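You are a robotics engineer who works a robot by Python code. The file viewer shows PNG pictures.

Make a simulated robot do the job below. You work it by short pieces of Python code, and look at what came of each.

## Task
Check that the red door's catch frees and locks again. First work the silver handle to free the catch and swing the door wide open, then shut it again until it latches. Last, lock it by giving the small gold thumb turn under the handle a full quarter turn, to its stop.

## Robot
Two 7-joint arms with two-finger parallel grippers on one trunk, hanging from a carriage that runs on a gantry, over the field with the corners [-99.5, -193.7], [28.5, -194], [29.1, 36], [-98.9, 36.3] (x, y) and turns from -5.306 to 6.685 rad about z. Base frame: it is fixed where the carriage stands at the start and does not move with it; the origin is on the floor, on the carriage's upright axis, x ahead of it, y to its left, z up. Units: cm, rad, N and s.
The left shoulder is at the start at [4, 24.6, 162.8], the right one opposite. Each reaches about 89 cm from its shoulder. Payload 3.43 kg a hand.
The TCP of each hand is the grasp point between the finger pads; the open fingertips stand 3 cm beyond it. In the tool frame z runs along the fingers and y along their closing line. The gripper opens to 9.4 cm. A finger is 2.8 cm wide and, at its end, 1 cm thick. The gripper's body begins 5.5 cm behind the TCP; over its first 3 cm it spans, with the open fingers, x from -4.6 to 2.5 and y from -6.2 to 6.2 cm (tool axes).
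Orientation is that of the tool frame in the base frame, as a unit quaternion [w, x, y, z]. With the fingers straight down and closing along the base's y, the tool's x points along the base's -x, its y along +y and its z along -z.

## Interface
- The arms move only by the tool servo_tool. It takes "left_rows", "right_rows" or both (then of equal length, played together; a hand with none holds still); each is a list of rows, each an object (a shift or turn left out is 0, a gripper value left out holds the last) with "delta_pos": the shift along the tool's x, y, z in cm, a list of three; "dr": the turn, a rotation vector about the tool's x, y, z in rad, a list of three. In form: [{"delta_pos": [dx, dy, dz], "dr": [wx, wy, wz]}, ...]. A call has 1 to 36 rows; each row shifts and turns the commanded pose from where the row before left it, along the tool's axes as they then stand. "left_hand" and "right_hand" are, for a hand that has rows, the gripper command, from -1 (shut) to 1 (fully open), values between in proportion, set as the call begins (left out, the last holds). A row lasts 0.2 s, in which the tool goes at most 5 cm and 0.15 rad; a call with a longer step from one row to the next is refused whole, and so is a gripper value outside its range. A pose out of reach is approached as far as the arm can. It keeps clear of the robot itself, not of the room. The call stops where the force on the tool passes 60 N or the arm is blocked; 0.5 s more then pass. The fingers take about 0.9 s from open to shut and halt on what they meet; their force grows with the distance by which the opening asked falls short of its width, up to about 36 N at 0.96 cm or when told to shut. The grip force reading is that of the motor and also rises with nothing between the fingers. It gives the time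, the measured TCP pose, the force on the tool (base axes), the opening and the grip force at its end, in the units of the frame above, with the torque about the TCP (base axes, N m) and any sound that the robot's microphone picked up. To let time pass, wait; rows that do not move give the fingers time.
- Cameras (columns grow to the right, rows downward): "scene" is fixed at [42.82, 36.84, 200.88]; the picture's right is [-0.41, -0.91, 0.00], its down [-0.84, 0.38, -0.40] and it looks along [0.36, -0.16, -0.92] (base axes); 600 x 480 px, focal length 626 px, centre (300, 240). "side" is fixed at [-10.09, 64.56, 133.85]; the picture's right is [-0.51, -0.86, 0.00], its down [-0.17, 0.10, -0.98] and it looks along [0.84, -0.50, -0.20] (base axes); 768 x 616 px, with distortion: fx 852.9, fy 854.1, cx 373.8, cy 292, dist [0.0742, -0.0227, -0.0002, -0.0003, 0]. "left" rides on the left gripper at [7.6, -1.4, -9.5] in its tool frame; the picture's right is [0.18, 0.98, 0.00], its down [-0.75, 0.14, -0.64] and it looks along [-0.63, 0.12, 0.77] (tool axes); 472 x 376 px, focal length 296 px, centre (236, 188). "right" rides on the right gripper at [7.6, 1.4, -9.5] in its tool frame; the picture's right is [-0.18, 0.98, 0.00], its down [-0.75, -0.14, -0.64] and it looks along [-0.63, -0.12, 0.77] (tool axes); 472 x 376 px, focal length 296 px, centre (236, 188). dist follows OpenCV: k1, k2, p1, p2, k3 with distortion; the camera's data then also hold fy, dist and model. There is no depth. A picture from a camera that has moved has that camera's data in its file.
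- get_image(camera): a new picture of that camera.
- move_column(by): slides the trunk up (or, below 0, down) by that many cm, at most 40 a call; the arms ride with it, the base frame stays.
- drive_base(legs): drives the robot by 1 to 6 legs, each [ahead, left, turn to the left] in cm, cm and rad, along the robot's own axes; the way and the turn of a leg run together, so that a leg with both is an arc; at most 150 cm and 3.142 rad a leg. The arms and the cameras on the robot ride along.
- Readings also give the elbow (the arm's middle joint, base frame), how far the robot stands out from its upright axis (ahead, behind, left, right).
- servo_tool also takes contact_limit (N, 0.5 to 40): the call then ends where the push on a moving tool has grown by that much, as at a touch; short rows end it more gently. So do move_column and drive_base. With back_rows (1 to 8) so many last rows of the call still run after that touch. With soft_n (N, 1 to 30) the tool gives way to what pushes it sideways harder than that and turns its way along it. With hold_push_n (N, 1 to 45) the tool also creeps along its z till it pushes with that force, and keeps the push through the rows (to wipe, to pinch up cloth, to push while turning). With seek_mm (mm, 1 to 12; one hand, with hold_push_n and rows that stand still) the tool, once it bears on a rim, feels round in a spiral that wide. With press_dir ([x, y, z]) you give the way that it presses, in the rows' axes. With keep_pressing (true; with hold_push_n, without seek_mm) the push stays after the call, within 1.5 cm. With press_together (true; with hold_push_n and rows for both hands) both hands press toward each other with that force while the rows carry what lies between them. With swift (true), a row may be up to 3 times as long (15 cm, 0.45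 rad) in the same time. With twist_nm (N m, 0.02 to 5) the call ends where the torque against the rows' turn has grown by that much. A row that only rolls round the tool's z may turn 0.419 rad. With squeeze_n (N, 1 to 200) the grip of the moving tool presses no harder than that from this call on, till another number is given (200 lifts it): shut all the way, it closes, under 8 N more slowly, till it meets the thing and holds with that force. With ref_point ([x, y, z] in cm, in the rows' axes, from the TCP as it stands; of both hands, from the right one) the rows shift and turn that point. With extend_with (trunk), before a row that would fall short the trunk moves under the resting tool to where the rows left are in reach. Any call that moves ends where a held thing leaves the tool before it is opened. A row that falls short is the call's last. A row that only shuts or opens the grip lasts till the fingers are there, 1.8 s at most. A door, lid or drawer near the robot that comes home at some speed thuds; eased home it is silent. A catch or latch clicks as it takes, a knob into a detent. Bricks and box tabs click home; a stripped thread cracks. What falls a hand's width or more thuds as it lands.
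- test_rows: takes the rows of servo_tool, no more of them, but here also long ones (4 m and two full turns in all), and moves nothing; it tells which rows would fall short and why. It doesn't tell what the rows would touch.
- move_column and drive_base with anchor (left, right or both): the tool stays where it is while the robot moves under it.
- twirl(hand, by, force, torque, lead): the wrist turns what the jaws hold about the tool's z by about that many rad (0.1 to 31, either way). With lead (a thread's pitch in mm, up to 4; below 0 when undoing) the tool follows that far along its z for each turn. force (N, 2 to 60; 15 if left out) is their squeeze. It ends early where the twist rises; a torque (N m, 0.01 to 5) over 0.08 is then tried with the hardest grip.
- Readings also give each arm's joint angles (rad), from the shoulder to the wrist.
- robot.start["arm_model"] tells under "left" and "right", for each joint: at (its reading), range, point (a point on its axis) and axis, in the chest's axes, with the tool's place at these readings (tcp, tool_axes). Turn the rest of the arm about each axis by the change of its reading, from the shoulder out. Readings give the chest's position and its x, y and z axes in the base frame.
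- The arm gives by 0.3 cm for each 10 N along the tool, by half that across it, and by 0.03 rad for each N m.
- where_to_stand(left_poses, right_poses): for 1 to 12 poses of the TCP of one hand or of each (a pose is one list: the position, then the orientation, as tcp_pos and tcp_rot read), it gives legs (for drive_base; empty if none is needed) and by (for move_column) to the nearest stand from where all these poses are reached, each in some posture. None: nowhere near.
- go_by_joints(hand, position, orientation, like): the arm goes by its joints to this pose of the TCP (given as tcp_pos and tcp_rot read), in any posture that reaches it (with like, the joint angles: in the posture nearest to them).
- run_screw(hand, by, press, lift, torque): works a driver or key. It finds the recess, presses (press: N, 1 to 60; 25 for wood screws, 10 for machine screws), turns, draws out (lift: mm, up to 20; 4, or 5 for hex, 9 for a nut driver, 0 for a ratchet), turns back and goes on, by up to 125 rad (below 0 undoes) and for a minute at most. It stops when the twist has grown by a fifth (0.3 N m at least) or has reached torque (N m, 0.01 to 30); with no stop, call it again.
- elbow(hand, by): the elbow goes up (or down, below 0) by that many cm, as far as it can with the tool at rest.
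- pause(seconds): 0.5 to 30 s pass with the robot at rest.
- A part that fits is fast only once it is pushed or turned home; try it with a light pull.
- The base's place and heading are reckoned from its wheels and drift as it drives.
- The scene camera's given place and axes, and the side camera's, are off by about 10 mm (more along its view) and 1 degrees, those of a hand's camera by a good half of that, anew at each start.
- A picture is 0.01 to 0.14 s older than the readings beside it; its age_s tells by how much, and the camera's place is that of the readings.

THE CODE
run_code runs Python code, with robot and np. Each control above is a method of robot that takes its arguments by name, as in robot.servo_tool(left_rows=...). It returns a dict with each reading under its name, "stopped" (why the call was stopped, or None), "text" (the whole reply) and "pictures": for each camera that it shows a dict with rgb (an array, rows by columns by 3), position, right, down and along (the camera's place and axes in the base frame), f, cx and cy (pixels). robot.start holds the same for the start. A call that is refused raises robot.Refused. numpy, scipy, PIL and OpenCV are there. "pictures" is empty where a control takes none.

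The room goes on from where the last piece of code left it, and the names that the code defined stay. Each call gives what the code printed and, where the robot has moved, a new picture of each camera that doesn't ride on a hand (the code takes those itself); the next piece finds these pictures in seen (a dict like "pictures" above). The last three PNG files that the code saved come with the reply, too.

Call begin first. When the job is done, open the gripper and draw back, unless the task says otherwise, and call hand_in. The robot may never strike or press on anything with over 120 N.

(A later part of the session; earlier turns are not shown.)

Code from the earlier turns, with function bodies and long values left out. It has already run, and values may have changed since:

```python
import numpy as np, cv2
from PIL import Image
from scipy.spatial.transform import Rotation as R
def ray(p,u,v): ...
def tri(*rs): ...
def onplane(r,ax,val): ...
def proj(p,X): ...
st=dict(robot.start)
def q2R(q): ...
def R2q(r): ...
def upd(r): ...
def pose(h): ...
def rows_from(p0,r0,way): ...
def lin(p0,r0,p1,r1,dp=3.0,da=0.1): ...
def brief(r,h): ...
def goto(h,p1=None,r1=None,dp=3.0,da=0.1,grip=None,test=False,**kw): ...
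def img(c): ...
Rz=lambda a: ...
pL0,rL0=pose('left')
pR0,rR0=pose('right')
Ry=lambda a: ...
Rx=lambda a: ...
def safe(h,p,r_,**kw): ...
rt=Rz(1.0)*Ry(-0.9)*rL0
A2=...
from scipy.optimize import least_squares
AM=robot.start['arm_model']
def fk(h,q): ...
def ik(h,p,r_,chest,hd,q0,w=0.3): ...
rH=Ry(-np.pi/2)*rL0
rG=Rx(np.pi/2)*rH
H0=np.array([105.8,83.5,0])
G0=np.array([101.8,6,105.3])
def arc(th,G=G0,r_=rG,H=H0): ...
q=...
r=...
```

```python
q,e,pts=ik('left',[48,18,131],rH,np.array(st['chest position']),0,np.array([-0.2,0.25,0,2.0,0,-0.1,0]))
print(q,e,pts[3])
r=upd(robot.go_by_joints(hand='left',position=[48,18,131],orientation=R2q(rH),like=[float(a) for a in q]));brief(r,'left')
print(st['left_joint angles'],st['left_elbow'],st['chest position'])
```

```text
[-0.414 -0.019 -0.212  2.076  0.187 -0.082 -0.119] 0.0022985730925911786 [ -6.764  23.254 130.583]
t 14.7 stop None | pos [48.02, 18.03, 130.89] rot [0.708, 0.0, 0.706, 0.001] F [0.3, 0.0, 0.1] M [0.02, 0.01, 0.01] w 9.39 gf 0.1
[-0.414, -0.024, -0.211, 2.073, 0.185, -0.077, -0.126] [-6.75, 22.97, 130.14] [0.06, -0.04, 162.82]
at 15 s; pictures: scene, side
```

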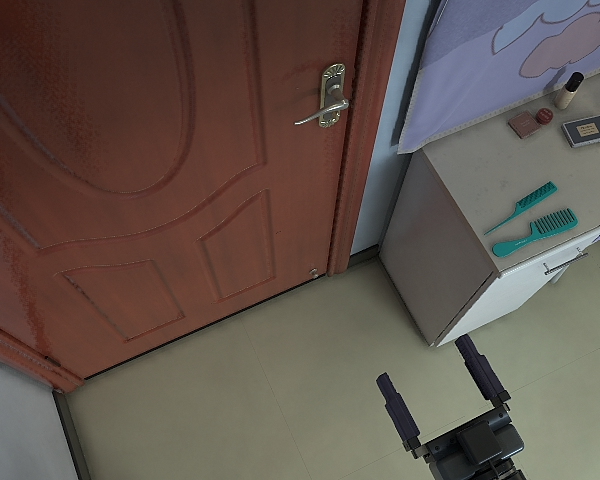

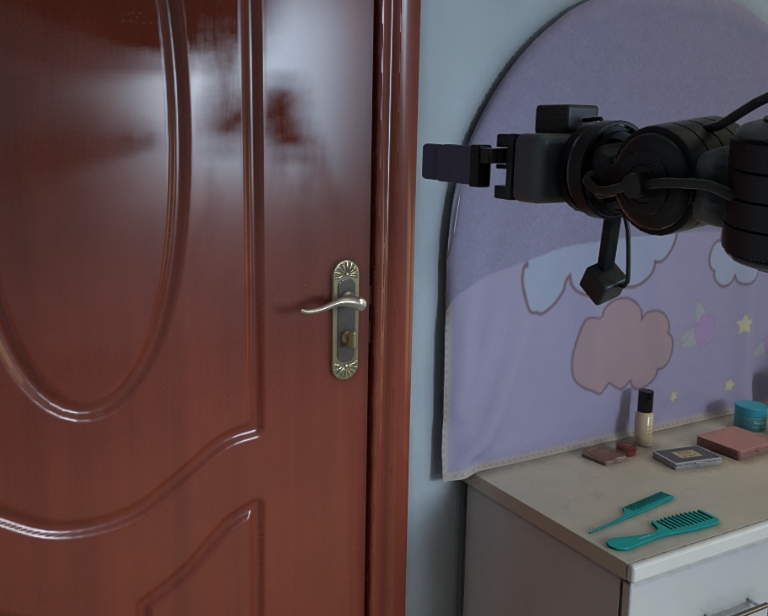

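```python
r=upd(robot.move_column(by=-27));brief(r,'left');print(st['right_tcp_pos'],st['chest position'])
r=upd(robot.drive_base(legs=[[25,-8,0]]));brief(r,'left');print(st['right_tcp_pos'],st['robot x, y, heading'],st['chest position'])
r=safe('left',[90,4,103],rH)
B1=img('left')
Image.fromarray(B1['rgb'][::-1,::-1]).resize((1416,1128),Image.LANCZOS).save('a.png')
```

```text
t 18.5 stop None | pos [48.0, 18.03, 104.08] rot [0.708, 0.0, 0.706, 0.0] F [-0.2, -0.3, -0.2] M [-0.01, -0.01, -0.01] w 9.39 gf 0.1
[31.97, -24.12, 95.1] [-0.02, -0.1, 135.99]
t 20.7 stop None | pos [72.92, 10.1, 104.02] rot [0.708, 0.0, 0.706, 0.0] F [-0.8, -0.8, -0.9] M [-0.02, -0.03, 0.01] w 9.39 gf 0.0
[56.73, -32.07, 95.13] [24.77, -8.12, -0.002] [24.99, -8.01, 135.86]
every row is in reach
t 22.6 stop None | pos [89.95, 3.88, 102.94] rot [0.708, 0.0, 0.706, 0.0] F [-0.7, -0.1, 0.3] M [-0.01, -0.02, 0.0] w 9.39 gf 0.1
   >> left joints allow a turn about the tool's z of: [4.363, 0.0]
at 23 s; pictures: scene, side, a.png
```

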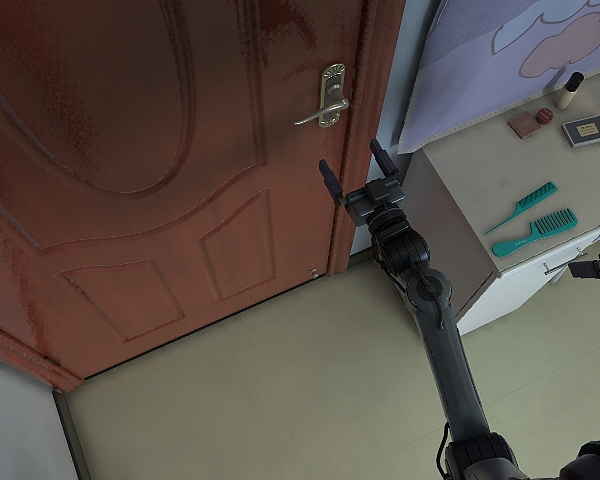

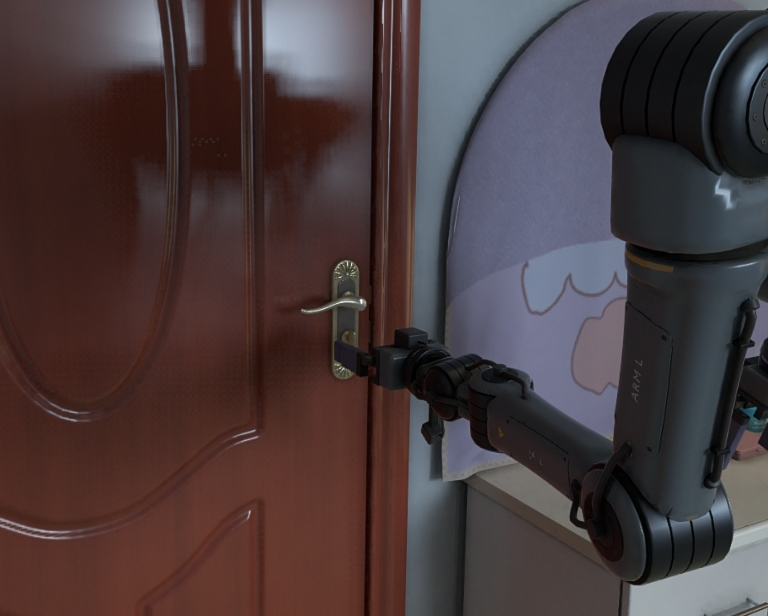

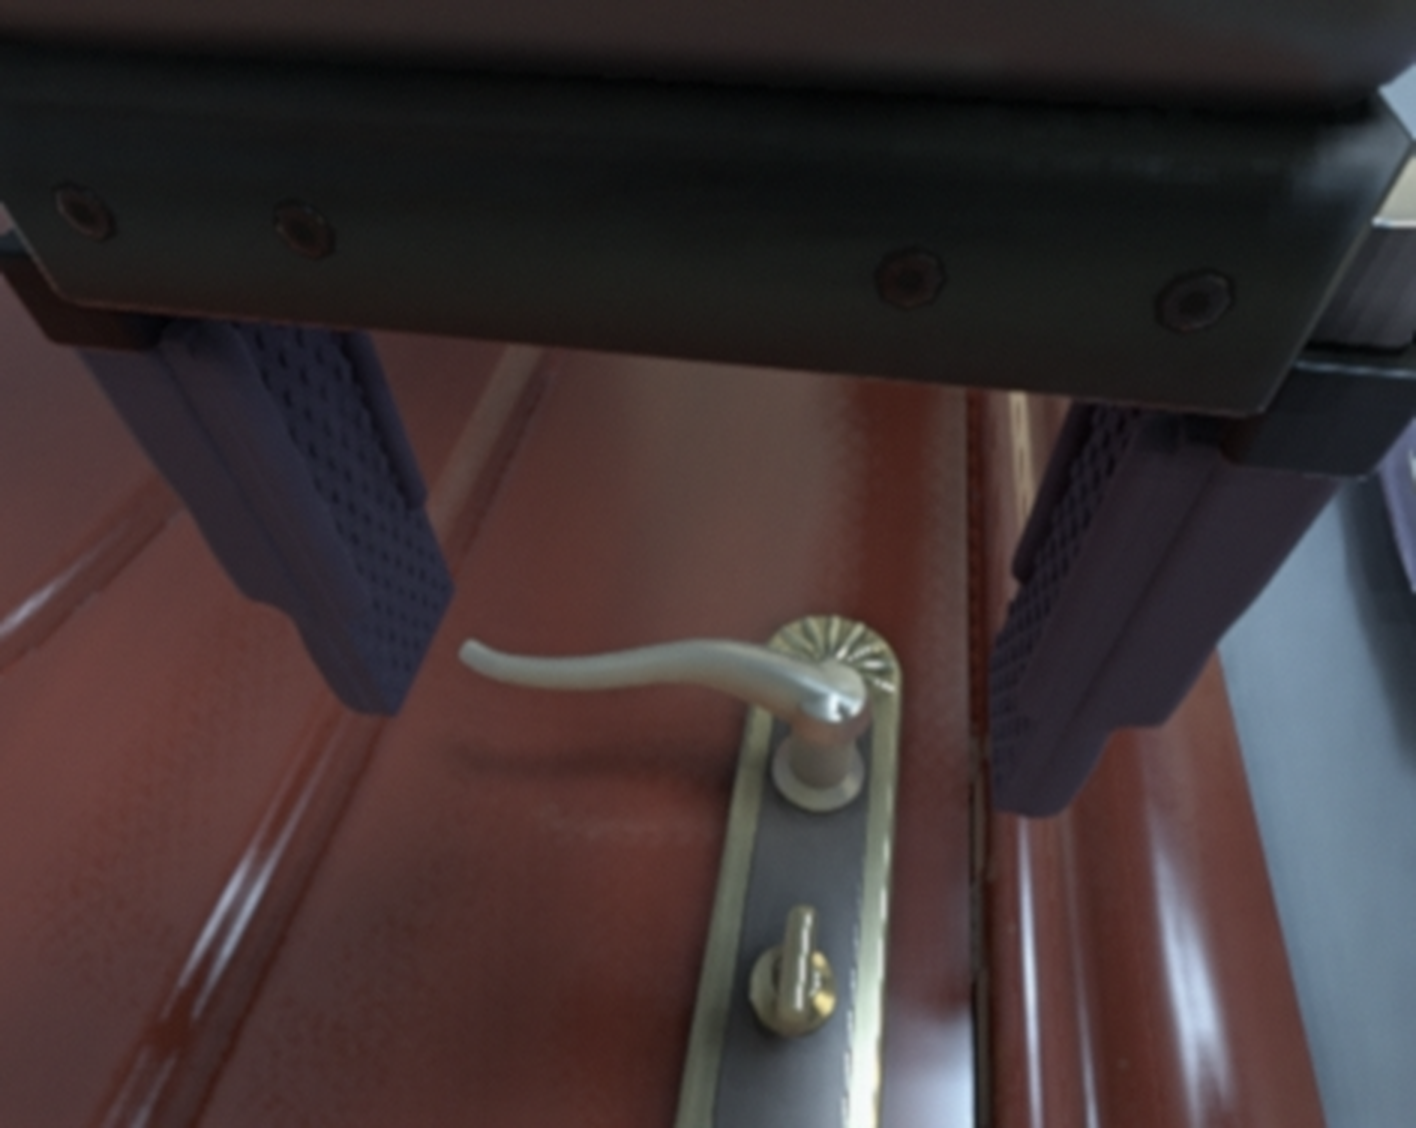

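```python
def save(p,name,rot=2,sc=3):
    Image.fromarray(np.ascontiguousarray(np.rot90(p['rgb'],rot))).resize(tuple(sc*np.array(np.rot90(p['rgb'],rot).shape[1::-1])),Image.LANCZOS).save(name)
save(B1,'a.png',0)
r=safe('left',[90,4,103],rG,da=0.14)
B2=img('left');save(B2,'b.png',0)
r=safe('left',[92,8,105.3],rG)
B3=img('left');save(B3,'c.png',0)
print(st['left_joint angles'])
```

```text
every row is in reach
t 25.5 stop None | pos [90.08, 4.03, 103.06] rot [0.498, 0.502, 0.501, 0.5] F [0.8, -0.8, -0.1] M [-0.02, 0.02, -0.01] w 9.39 gf 0.1
   >> left joints allow a turn about the tool's z of: [2.793, -1.571]
every row is in reach
t 26.3 stop None | pos [91.99, 8.1, 105.31] rot [0.502, 0.498, 0.501, 0.499] F [0.3, 0.2, -0.1] M [0.01, -0.03, -0.01] w 9.39 gf 0.1
   >> left joints allow a turn about the tool's z of: [2.967, -1.745]
[0.271, 0.216, -0.565, 1.529, 0.501, -0.227, -1.323]
at 26 s; pictures: scene, side, a.png, b.png, c.png
```

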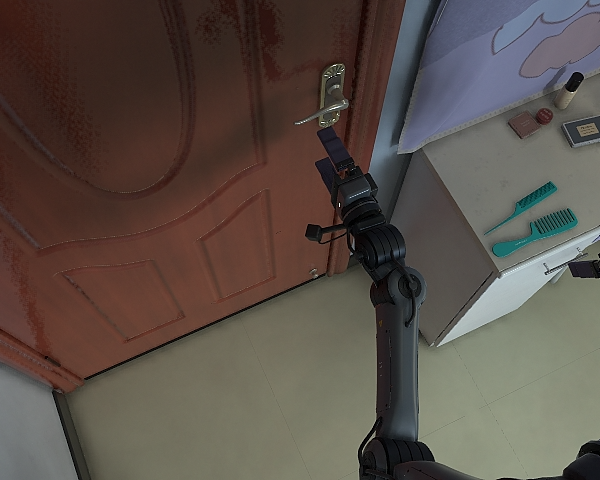

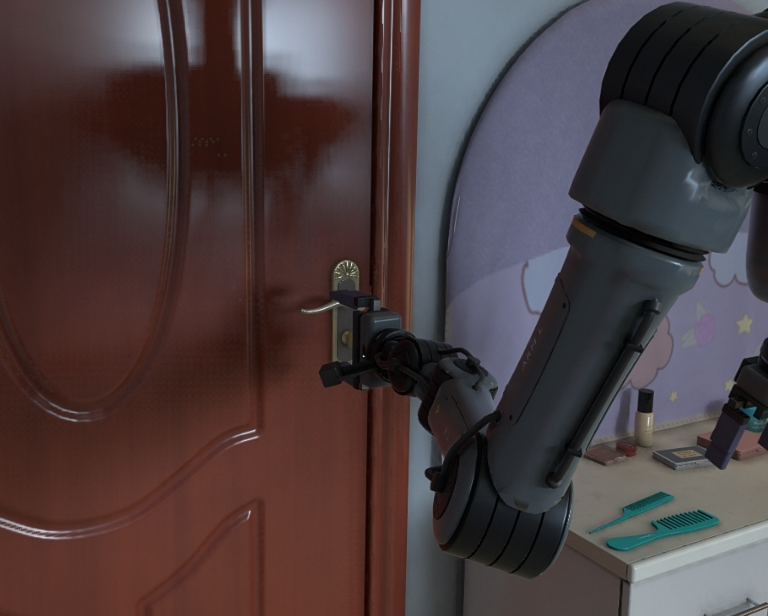

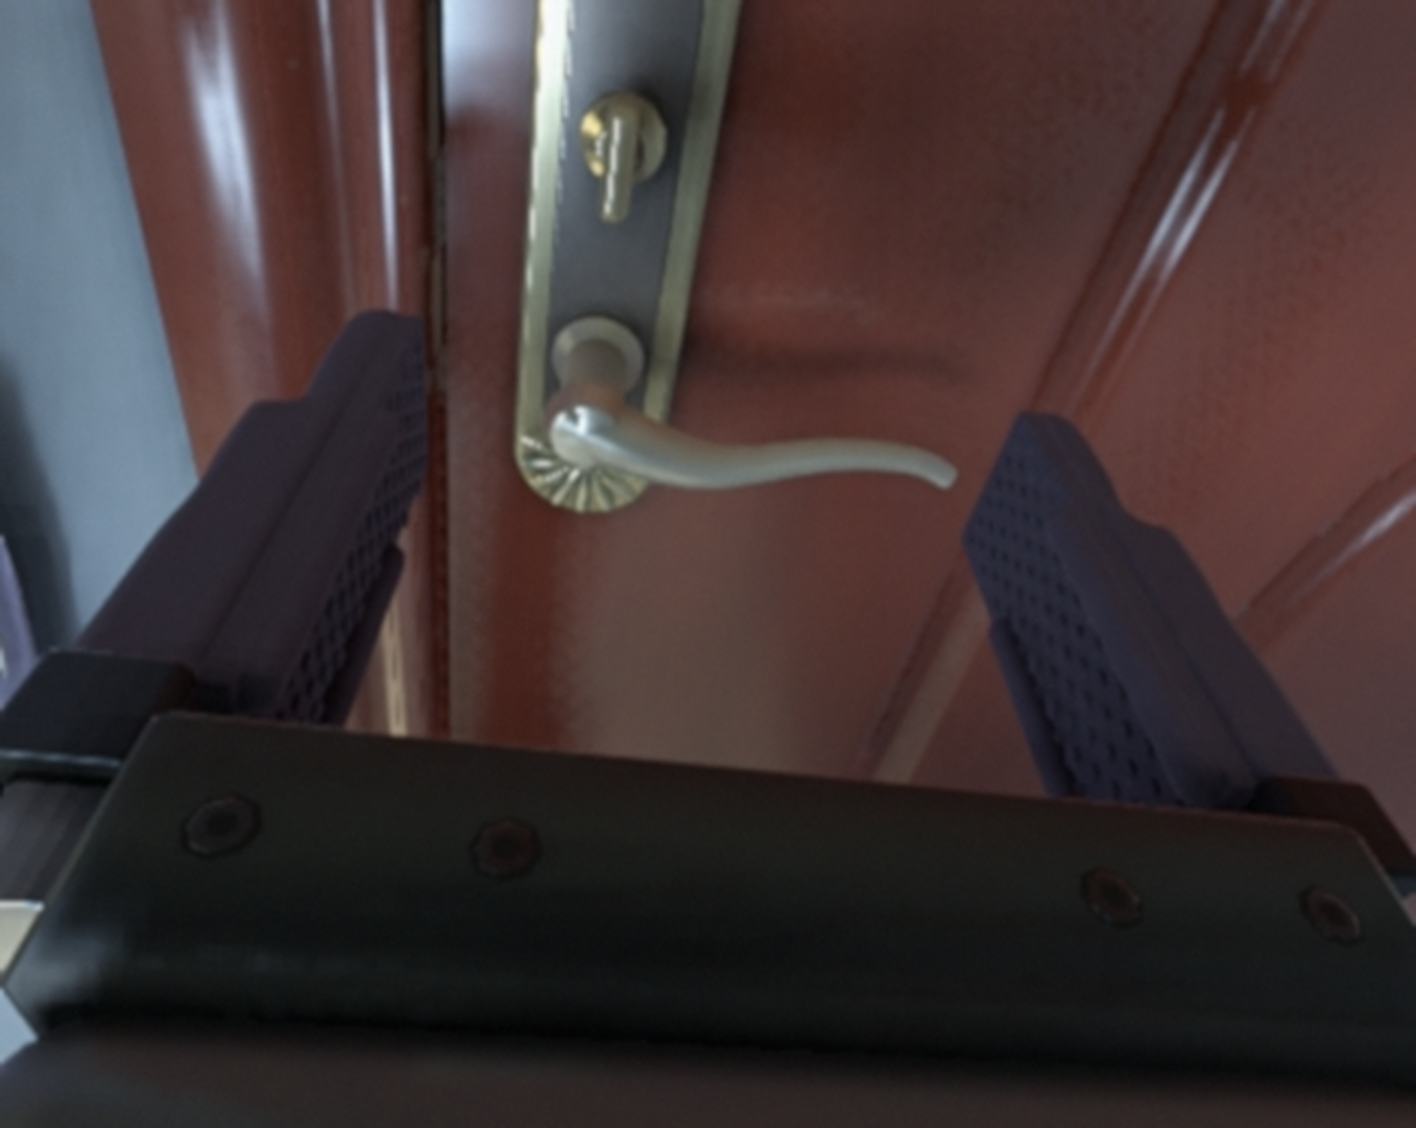

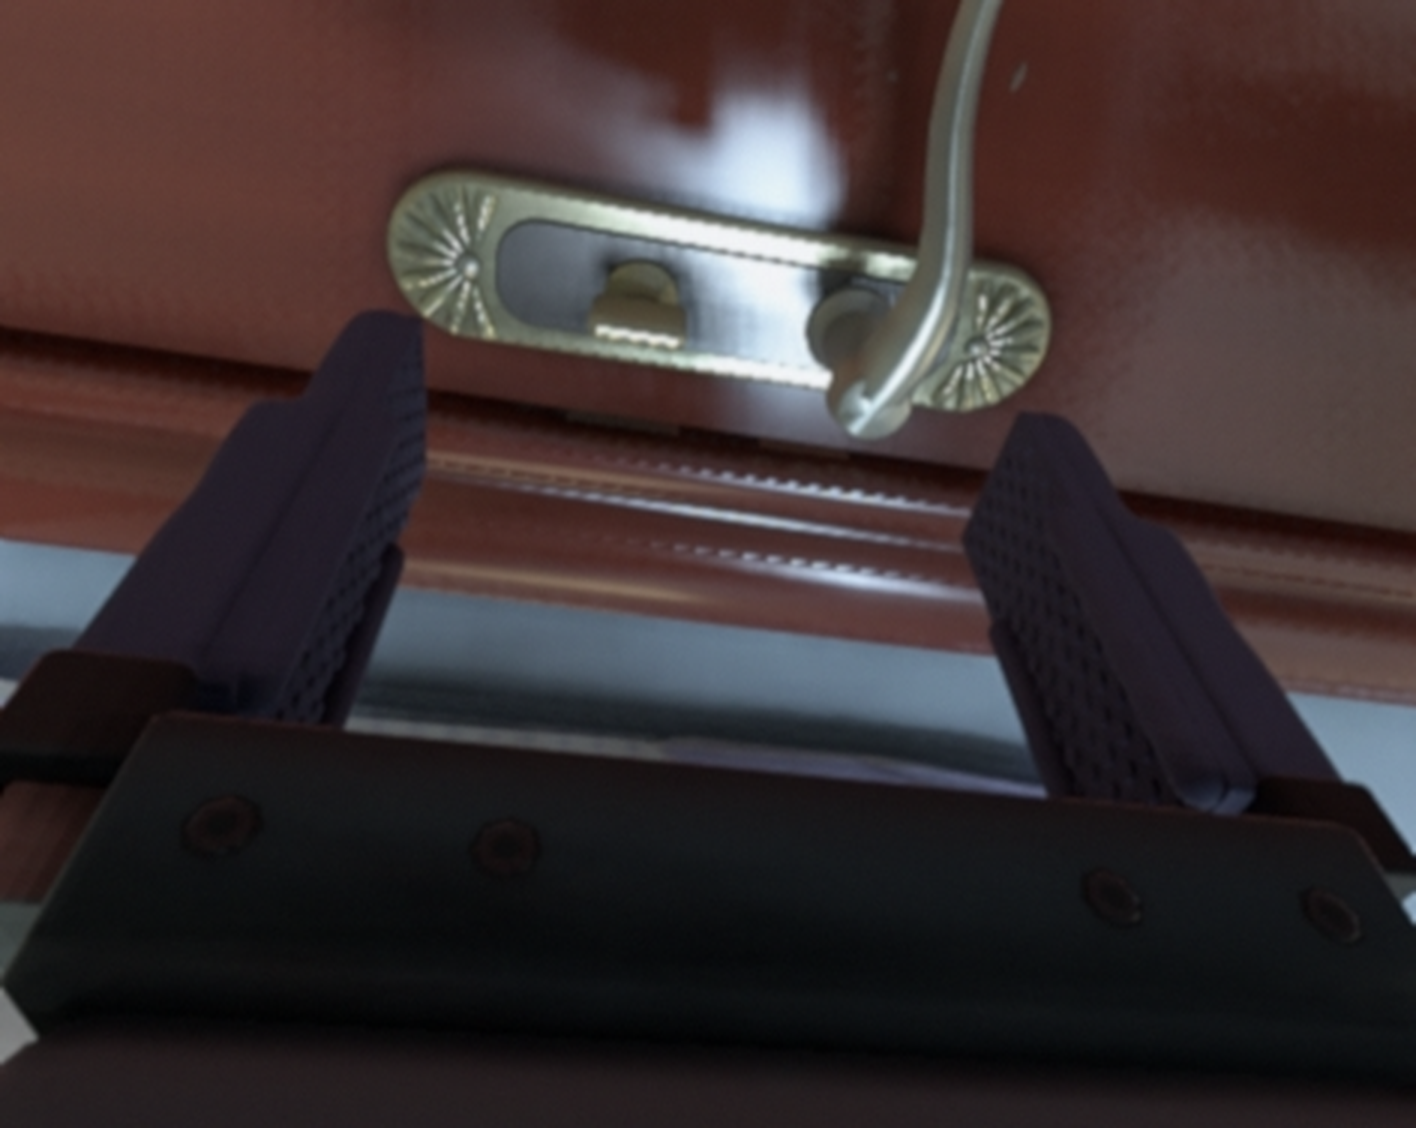

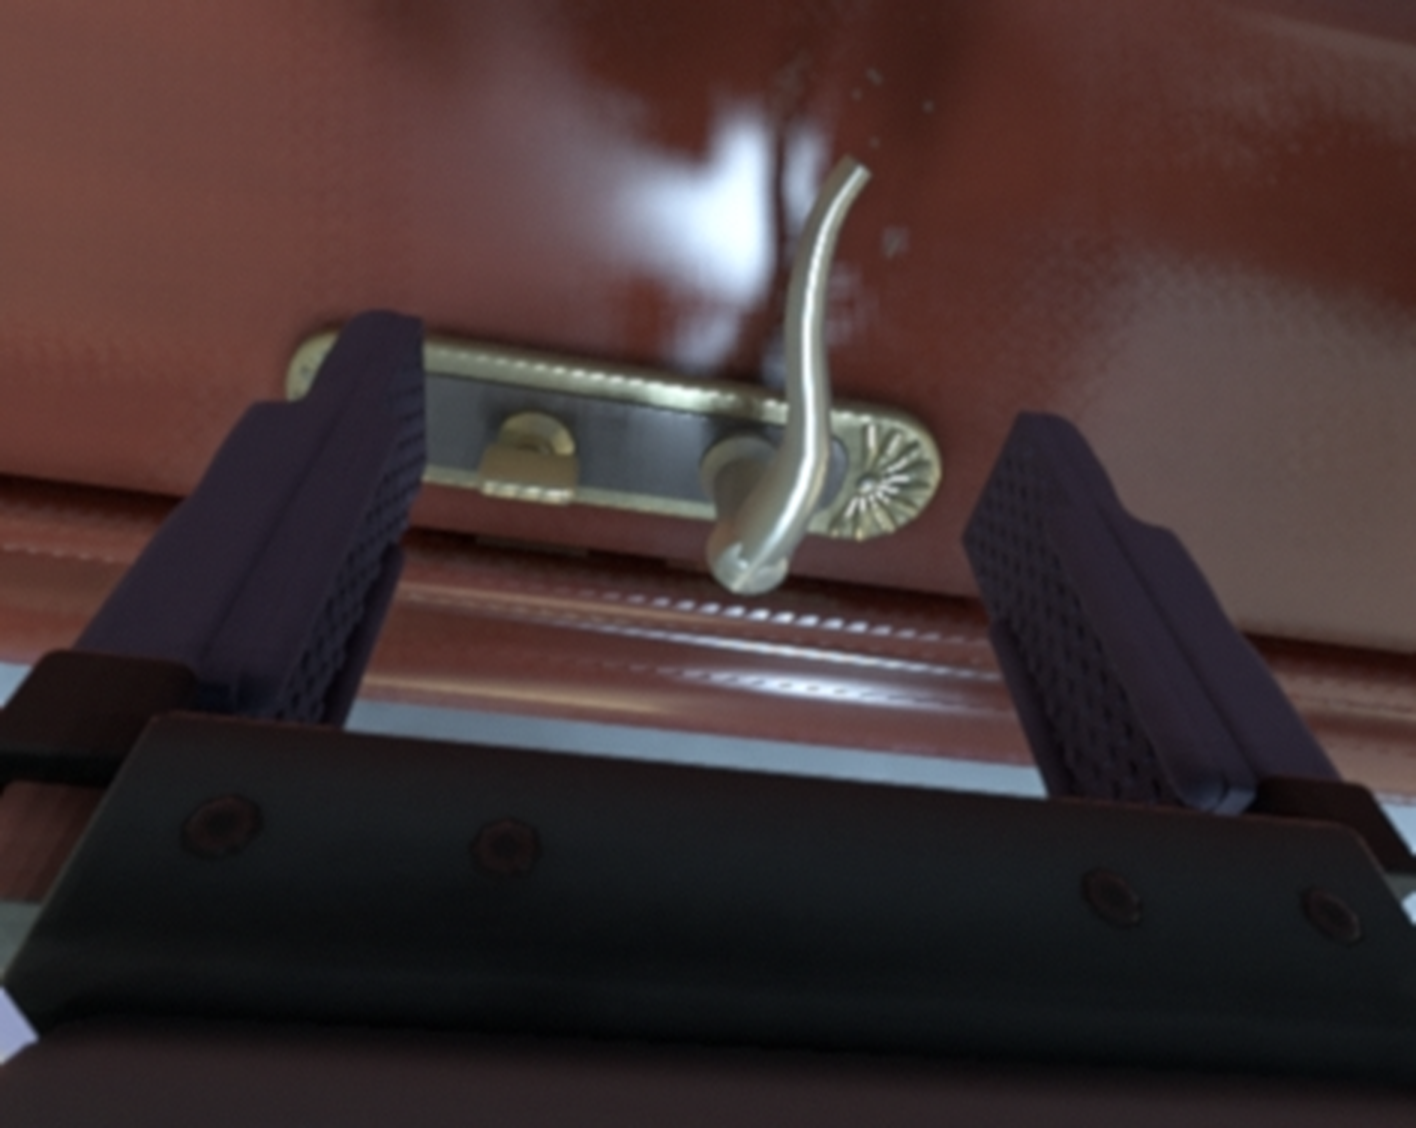

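```python
p,r_=pose('left')
for c in [(1.4,4.7,3),(-1.4,4.7,3),(1.4,-4.7,3),(-1.4,-4.7,3)]: print(c,proj(B3,p+r_.apply(c))*3)
def T(*a): return tri(*[ray(p_,u/3,v/3) for p_,u,v in a])
print('tip',T((B1,952,478),(B3,858,164)))
print('hubfront',T((B1,580,432),(B2,868,410),(B3,746,566)))
print('collar',T((B1,598,355),(B2,850,327),(B3,742,472)))
print('thumb base',T((B1,624,135),(B2,642,292),(B3,537,443)))
print('thumb top',T((B1,613,218),(B2,681,341),(B3,571,497)))
print('thumb bot',T((B1,620,115),(B2,597,331),(B3,482,487)))
print('plate top',T((B1,585,514),(B2,1051,335),(B3,941,478)))
print('screw',T((B2,976,348),(B3,868,487)))
for uv in [(690,465),(740,466),(800,458),(860,455),(910,460)]: print(uv,onplane(ray(B1,uv[0]/3,uv[1]/3),0,101.5))
for uv in [(790,510),(806,450),(808,400),(806,340),(811,280),(826,220)]: print(uv,onplane(ray(B3,uv[0]/3,uv[1]/3),0,101.5))
```

```text
(1.4, 4.7, 3) [1014.891  401.314]
(-1.4, 4.7, 3) [952.984 536.253]
(1.4, -4.7, 3) [416.7   299.774]
(-1.4, -4.7, 3) [421.025 456.549]
tip (array([100.12 ,  11.296, 107.504]), [0.06, 0.06])
hubfront (array([ 99.649,   1.458, 107.479]), [0.06, 0.1, 0.07])
collar (array([103.888,   1.549, 107.5  ]), [0.09, 0.12, 0.03])
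thumb base (array([103.813,   1.527, 101.57 ]), [0.03, 0.1, 0.07])
thumb top (array([101.401,   1.556, 102.759]), [0.02, 0.11, 0.1])
thumb bot (array([101.36 ,   1.461, 100.544]), [0.01, 0.03, 0.02])
plate top (array([104.822,   1.831, 113.741]), [0.32, 0.29, 0.04])
screw (array([104.436,   1.395, 111.403]), [0.08, 0.08])
(690, 465) [101.5     4.513 109.242]
(740, 466) [101.5     5.908 109.013]
(800, 458) [101.5     7.507 108.437]
(860, 455) [101.5     9.133 108.028]
(910, 460) [101.5    10.563 107.928]
(790, 510) [101.5     2.153 108.636]
(806, 450) [101.5     4.063 108.572]
(808, 400) [101.5     5.461 108.253]
(806, 340) [101.5     6.975 107.802]
(811, 280) [101.5     8.383 107.543]
(826, 220) [101.5     9.71  107.516]
at 26 s; pictures: none, as the robot has not moved
```

```python
p3,r3=pose('left')
Cax=lambda P:np.array([P['right'],P['down'],P['along']]).T
cpos_t=r3.inv().apply(B3['position']-p3); cR_t=r3.inv().as_matrix()@Cax(B3)
def corr(P,x):
    C=Cax(P);Q=dict(P);Q['position']=P['position']+C@x[:3];C2=C@R.from_rotvec(x[3:6]).as_matrix()
    Q['right'],Q['down'],Q['along']=C2.T;return Q
obs={'tip':[(B1,952,478),(B3,858,164)],'hub':[(B1,580,432),(B2,868,410),(B3,746,566)],'collar':[(B1,598,355),(B2,850,327),(B3,742,472)],
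'tb':[(B1,624,135),(B2,642,292),(B3,537,443)],'tt':[(B1,613,218),(B2,681,341),(B3,571,497)],'tbo':[(B1,620,115),(B2,597,331),(B3,482,487)],'screw':[(B2,976,348),(B3,868,487)]}
fing=[((1.4,4.7,3),(1022,412)),((-1.4,4.7,3),(963,538)),((1.4,-4.7,3),(421,317)),((-1.4,-4.7,3),(426,465))]
def res(x):
    out=[]
    for k,o in obs.items():
        Ps=[(corr(P,x),u/3,v/3) for P,u,v in o];X,_=tri(*[ray(*a) for a in Ps])
        for P,u,v in Ps: out+=list(proj(P,X)-[u,v])
    Q=corr(B3,x)
    for c,uv in fing: out+=list(0.6*(proj(Q,p3+r3.apply(c))-np.array(uv)/3))
    return np.r_[out,x[:3]/0.4,x[3:]/0.008]
o=least_squares(res,np.zeros(6));xc=o.x;print(xc,np.abs(o.fun).max())
for k,ob in obs.items(): print(k,tri(*[ray(corr(P,xc),u/3,v/3) for P,u,v in ob]))
for uv in [(690,465),(740,466),(800,458),(860,455),(910,460)]: print(uv,onplane(ray(corr(B1,xc),uv[0]/3,uv[1]/3),0,100.1))
for uv in [(790,510),(806,450),(808,400),(806,340),(811,280),(826,220)]: print(uv,onplane(ray(corr(B3,xc),uv[0]/3,uv[1]/3),0,100.1))
```

```text
[-0.188 -0.189  0.    -0.002  0.005  0.013] 1.6514656024608303
tip (array([100.325,  11.336, 107.534]), [0.03, 0.03])
hub (array([ 99.934,   1.394, 107.457]), [0.06, 0.05, 0.05])
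collar (array([104.196,   1.518, 107.509]), [0.05, 0.08, 0.03])
tb (array([104.165,   1.545, 101.527]), [0.02, 0.07, 0.06])
tt (array([101.728,   1.55 , 102.707]), [0.01, 0.07, 0.06])
tbo (array([101.71 ,   1.47 , 100.472]), [0.01, 0.02, 0.03])
screw (array([104.475,   1.442, 111.393]), [0.04, 0.04])
(690, 465) [100.1     4.301 108.143]
(740, 466) [100.1     5.601 107.95 ]
(800, 458) [100.1     7.095 107.437]
(860, 455) [100.1     8.615 107.079]
(910, 460) [100.1     9.953 107.005]
(790, 510) [100.1     3.278 108.18 ]
(806, 450) [100.1     5.041 108.133]
(808, 400) [100.1     6.335 107.847]
(806, 340) [100.1     7.737 107.44 ]
(811, 280) [100.1     9.038 107.21 ]
(826, 220) [100.1    10.263 107.193]
at 26 s; pictures: none, as the robot has not moved
```

```python
HUB=np.array([100.2,1.5,107.5])
rG1=Rx(-0.17)*rG
G1=np.array([100.4,8.0,107.3])
r=goto('left',G1-[6,0,0],rG1,grip=0.0)
r=goto('left',G1,rG1,dp=0.6,contact_limit=6)
C1=img('left');save(C1,'a.png',0)
```

```text
t 27.3 stop None | pos [94.27, 7.89, 107.41] rot [0.539, 0.458, 0.539, 0.457] F [0.6, 0.5, 0.5] M [0.0, 0.0, 0.0] w 4.71 gf 0.1
   >> left joints allow a turn about the tool's z of: [3.316, -1.396]
t 30.2 stop None | pos [100.55, 8.02, 107.28] rot [0.542, 0.454, 0.54, 0.456] F [-0.1, 1.1, 1.7] M [0.01, 0.02, 0.0] w 4.71 gf 0.0
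   >> left joints allow a turn about the tool's z of: [3.665, -1.571]
at 30 s; pictures: scene, side, a.png
```

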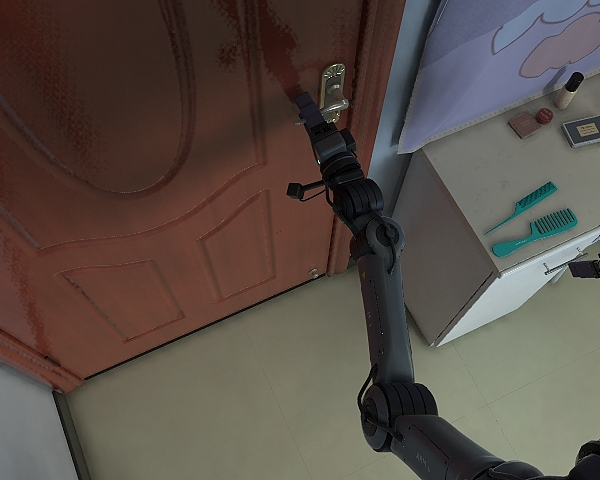

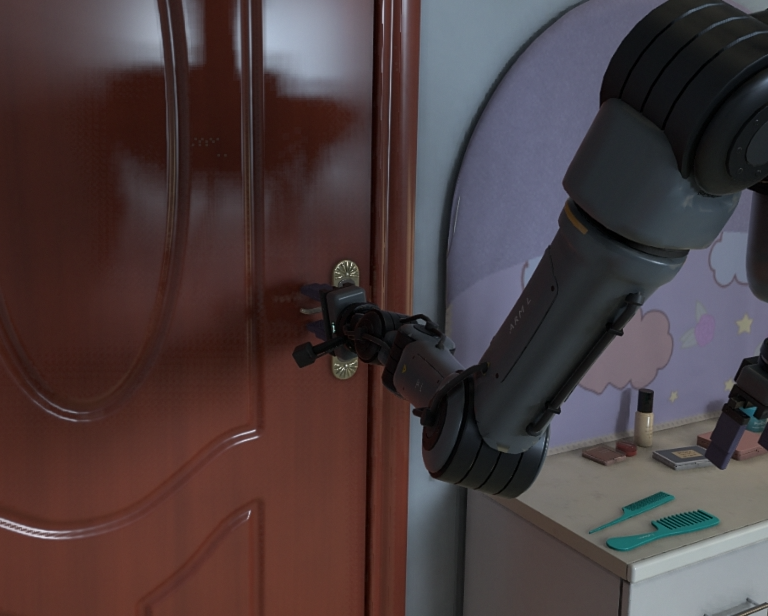

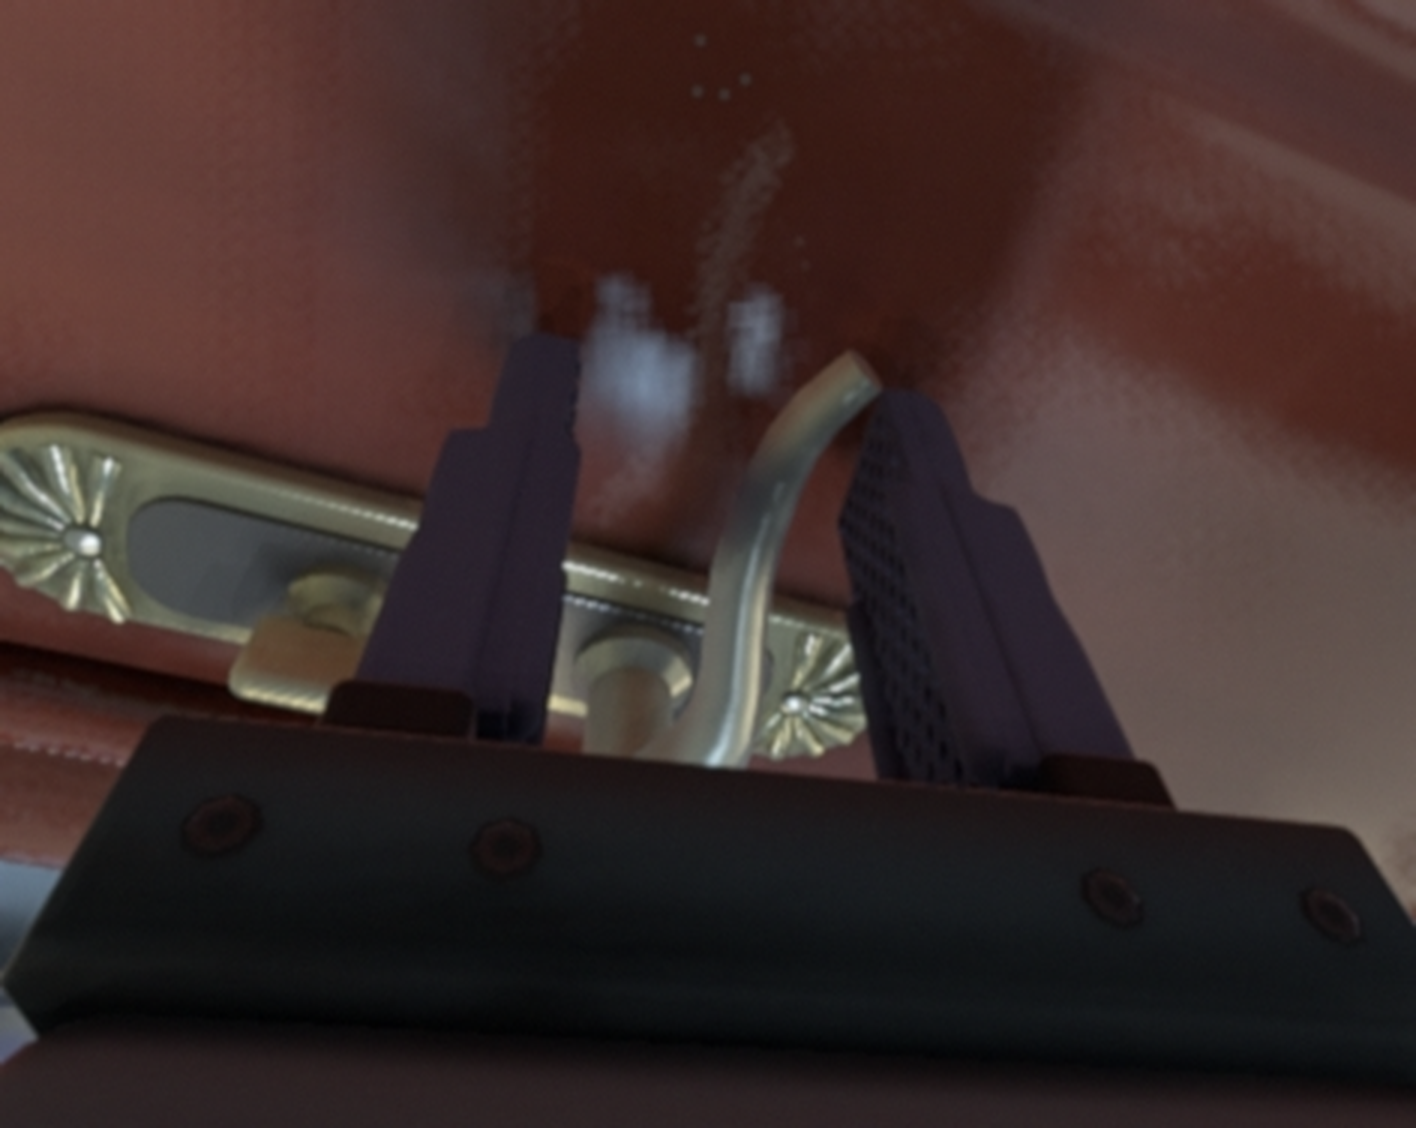

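```python
Z={'delta_pos':[0,0,0],'dr':[0,0,0]}
def sv(h='left',rows=None,**kw):
    r=upd(robot.servo_tool(**{h+'_rows':rows},**kw));brief(r,h);return r
r=sv(rows=[Z]*7,left_hand=-1)
Gp,Gr=pose('left')
def lever_pose(a): return HUB+Rx(-a).apply(Gp-HUB),Rx(-a)*Gr
def hubtorque():
    p,_=pose('left');return (np.cross((p-HUB)/100,st['left_force'])+st['left_moment'])[0]
print('T',hubtorque())
cur=0
def lever_to(a,n=2):
    global cur
    p0,r0=lever_pose(cur)
    way=[lever_pose(cur+(a-cur)*i/n) for i in range(1,n+1)]
    r=sv(rows=rows_from(p0,r0,way)+[Z,Z,Z]);cur=a
    print('   lever',round(np.degrees(a),1),'T',round(hubtorque(),3));return r
for d in (5,10,15,20,24):
    r=lever_to(np.radians(d))
    if r['stopped'] or np.linalg.norm(st['left_force'])>25:break
C2=img('left');save(C2,'a.png',0,2)
```

```text
t 32.4 stop None | pos [100.46, 8.08, 107.48] rot [0.549, 0.446, 0.544, 0.452] F [-1.8, 1.6, 5.6] M [-0.55, 0.03, 0.04] w 1.4 gf 35.3
   >> left joints allow a turn about the tool's z of: [3.665, -1.571]
T -0.18120000000000014
t 33.5 stop None | pos [100.54, 8.12, 107.29] rot [0.565, 0.425, 0.56, 0.432] F [-4.1, 2.6, 8.7] M [-0.26, 0.17, 0.0] w 1.39 gf 35.8
   >> left joints allow a turn about the tool's z of: [3.84, -1.396]
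   lever 5.0 T 0.321
t 34.6 stop None | pos [100.46, 7.93, 106.62] rot [0.583, 0.4, 0.579, 0.406] F [-5.6, 1.3, 8.8] M [-0.22, -0.02, -0.03] w 1.37 gf 35.6
   >> left joints allow a turn about the tool's z of: [3.84, -1.396]
   lever 10.0 T 0.357
t 35.7 stop None | pos [100.44, 7.87, 106.03] rot [0.599, 0.376, 0.595, 0.381] F [-5.0, 0.4, 8.4] M [-0.07, -0.02, 0.0] w 1.37 gf 36.0
   >> left joints allow a turn about the tool's z of: [4.014, -1.222]
   lever 15.0 T 0.471
t 36.8 stop None | pos [100.49, 7.72, 105.46] rot [0.615, 0.351, 0.611, 0.354] F [-2.8, 2.0, 9.6] M [-0.11, 0.04, -0.02] w 1.37 gf 36.7
   >> left joints allow a turn about the tool's z of: [4.014, -1.222]
   lever 20.0 T 0.528
t 37.9 stop None | pos [100.59, 7.73, 105.18] rot [0.627, 0.329, 0.622, 0.334] F [-5.7, 1.4, 9.1] M [-0.04, 0.01, -0.01] w 1.37 gf 36.2
   >> left joints allow a turn about the tool's z of: [4.189, -1.047]
   lever 24.0 T 0.559
at 38 s; pictures: scene, side, a.png
```

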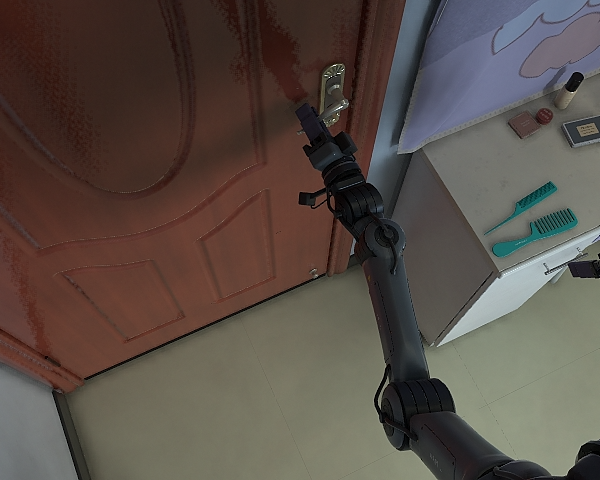

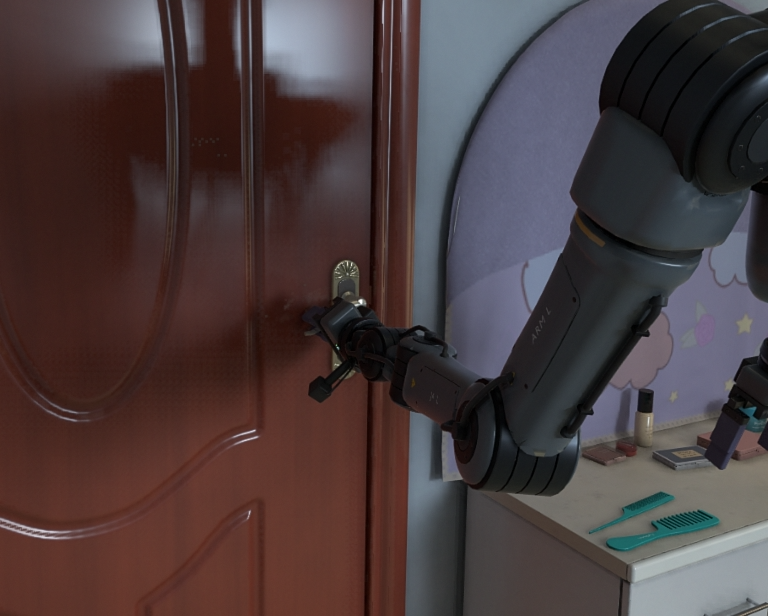

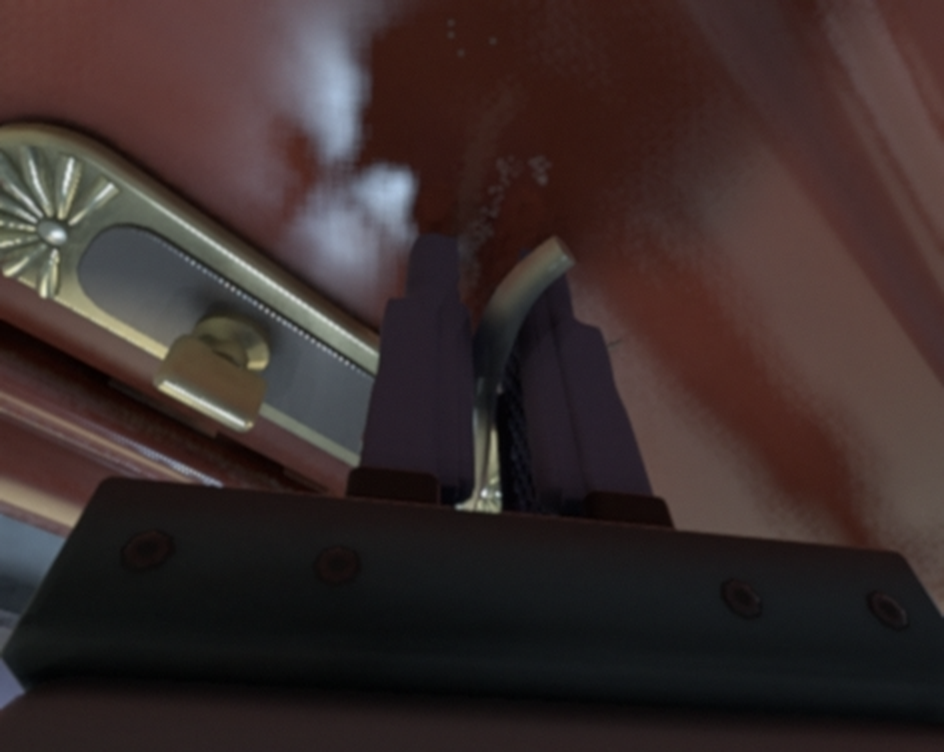

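```python
Tprev=hubtorque()
for d in range(27,55,3):
    r=lever_to(np.radians(d),1)
    Tn=hubtorque()
    if r['stopped'] or Tn-Tprev>0.22 or Tn>1.3:break
    Tprev=Tn
C2=img('left');save(C2,'a.png',0,2)
```

```text
t 38.8 stop None | pos [100.54, 7.4, 104.95] rot [0.636, 0.313, 0.63, 0.318] F [-4.3, 1.5, 10.4] M [0.02, 0.06, -0.07] w 1.37 gf 36.0
   >> left joints allow a turn about the tool's z of: [4.189, -1.047]
   lever 27.0 T 0.672
t 39.7 stop None | pos [100.5, 7.24, 104.48] rot [0.644, 0.297, 0.638, 0.301] F [-4.9, 2.3, 11.4] M [-0.07, -0.07, -0.02] w 1.37 gf 36.6
   >> left joints allow a turn about the tool's z of: [4.189, -1.047]
   lever 30.0 T 0.654
t 40.6 stop None | pos [100.49, 7.09, 104.26] rot [0.652, 0.28, 0.645, 0.283] F [-6.0, 1.9, 12.1] M [0.02, 0.1, -0.05] w 1.37 gf 35.8
   >> left joints allow a turn about the tool's z of: [4.363, -0.873]
   lever 33.0 T 0.758
t 41.5 stop None | pos [100.49, 6.97, 104.1] rot [0.659, 0.263, 0.652, 0.267] F [-5.4, 2.2, 11.2] M [0.02, -0.08, -0.09] w 1.37 gf 36.3
   >> left joints allow a turn about the tool's z of: [4.363, -0.873]
   lever 36.0 T 0.707
t 42.4 stop None | pos [100.56, 6.81, 103.77] rot [0.665, 0.246, 0.659, 0.25] F [-5.8, 3.3, 13.7] M [0.02, 0.03, -0.13] w 1.37 gf 35.7
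   >> left joints allow a turn about the tool's z of: [4.363, -0.873]
   lever 39.0 T 0.871
t 43.3 stop None | pos [100.39, 6.5, 103.39] rot [0.672, 0.229, 0.665, 0.231] F [-5.7, 3.9, 12.8] M [-0.01, 0.11, -0.07] w 1.37 gf 35.4
   >> left joints allow a turn about the tool's z of: [4.538, -0.698]
   lever 42.0 T 0.79
t 44.2 stop None | pos [100.4, 6.3, 103.21] rot [0.677, 0.214, 0.67, 0.216] F [-7.9, 3.3, 11.2] M [0.14, -0.09, -0.07] w 1.37 gf 35.6
   >> left joints allow a turn about the tool's z of: [4.538, -0.698]
   >> heard: thud
   lever 45.0 T 0.819
t 45.1 stop None | pos [100.47, 6.24, 103.16] rot [0.681, 0.198, 0.675, 0.205] F [-9.4, 5.1, 15.7] M [0.74, 0.03, 0.0] w 1.39 gf 35.5
   >> left joints allow a turn about the tool's z of: [4.538, -0.698]
   lever 48.0 T 1.706
at 45 s; pictures: scene, side, a.png
```

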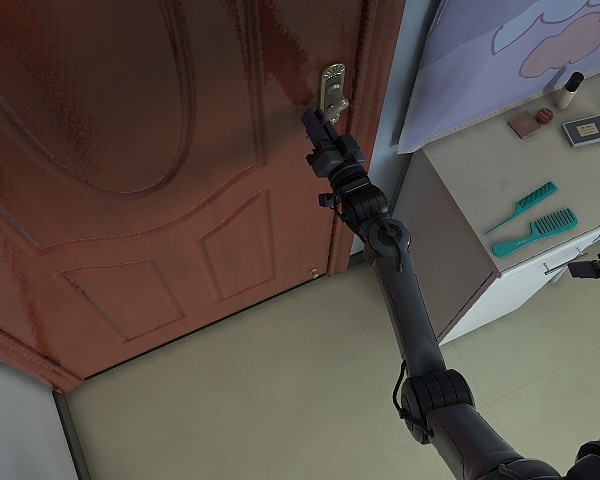

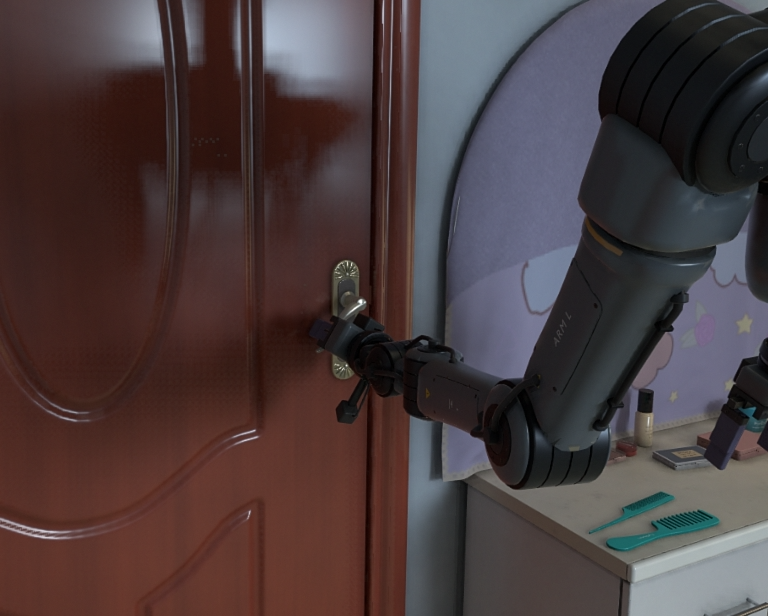

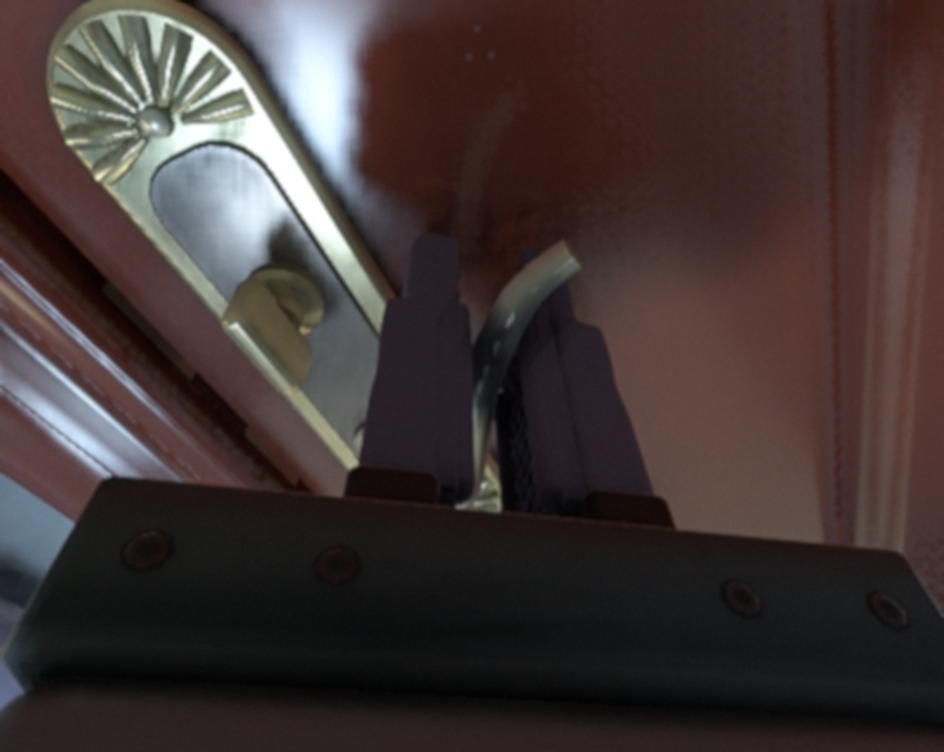

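```python
r=lever_to(np.radians(45),1)
H=np.array([104.3,82.5,0]);th=0.0
def dpose(t,a):
    p,r_=lever_pose(a);return H+Rz(-t).apply(p-H),Rz(-t)*r_
def door_to(t,a=None,step=0.02,**kw):
    global th,cur
    a=cur if a is None else a
    n=max(1,int(np.ceil(max(abs(t-th)/step,abs(a-cur)/0.08))))
    p0,r0=dpose(th,cur)
    way=[dpose(th+(t-th)*i/n,cur+(a-cur)*i/n) for i in range(1,n+1)]
    r=sv(rows=rows_from(p0,r0,way)+[Z,Z,Z],**kw);th=t;cur=a
    p,_=pose('left');print('   door',round(np.degrees(t),1),'lever',round(np.degrees(a),1),'dev',Rz(t).apply(p-dpose(t,a)[0]),'Fdoor',Rz(t).apply(st['left_force']),'M',Rz(t).apply(st['left_moment']))
    return r
r=door_to(np.radians(2),step=0.004,contact_limit=25)
C2=img('left');save(C2,'a.png',0,2)
```

```text
t 46.0 stop None | pos [100.48, 6.45, 103.18] rot [0.677, 0.209, 0.672, 0.217] F [-8.7, 3.4, 12.9] M [0.03, 0.04, -0.03] w 1.38 gf 35.9
   >> left joints allow a turn about the tool's z of: [4.538, -0.698]
   lever 45.0 T 0.815
t 48.6 stop None | pos [98.11, 6.5, 103.23] rot [0.678, 0.223, 0.669, 0.207] F [1.1, 2.8, 11.6] M [0.2, 0.04, -0.06] w 1.4 gf 35.9
   >> left joints allow a turn about the tool's z of: [4.363, -0.524]
   door 2.0 lever 45.0 dev [0.306 0.192 0.397] Fdoor [ 1.002  2.837 11.6  ] M [ 0.198  0.047 -0.06 ]
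at 49 s; pictures: scene, side, a.png
```

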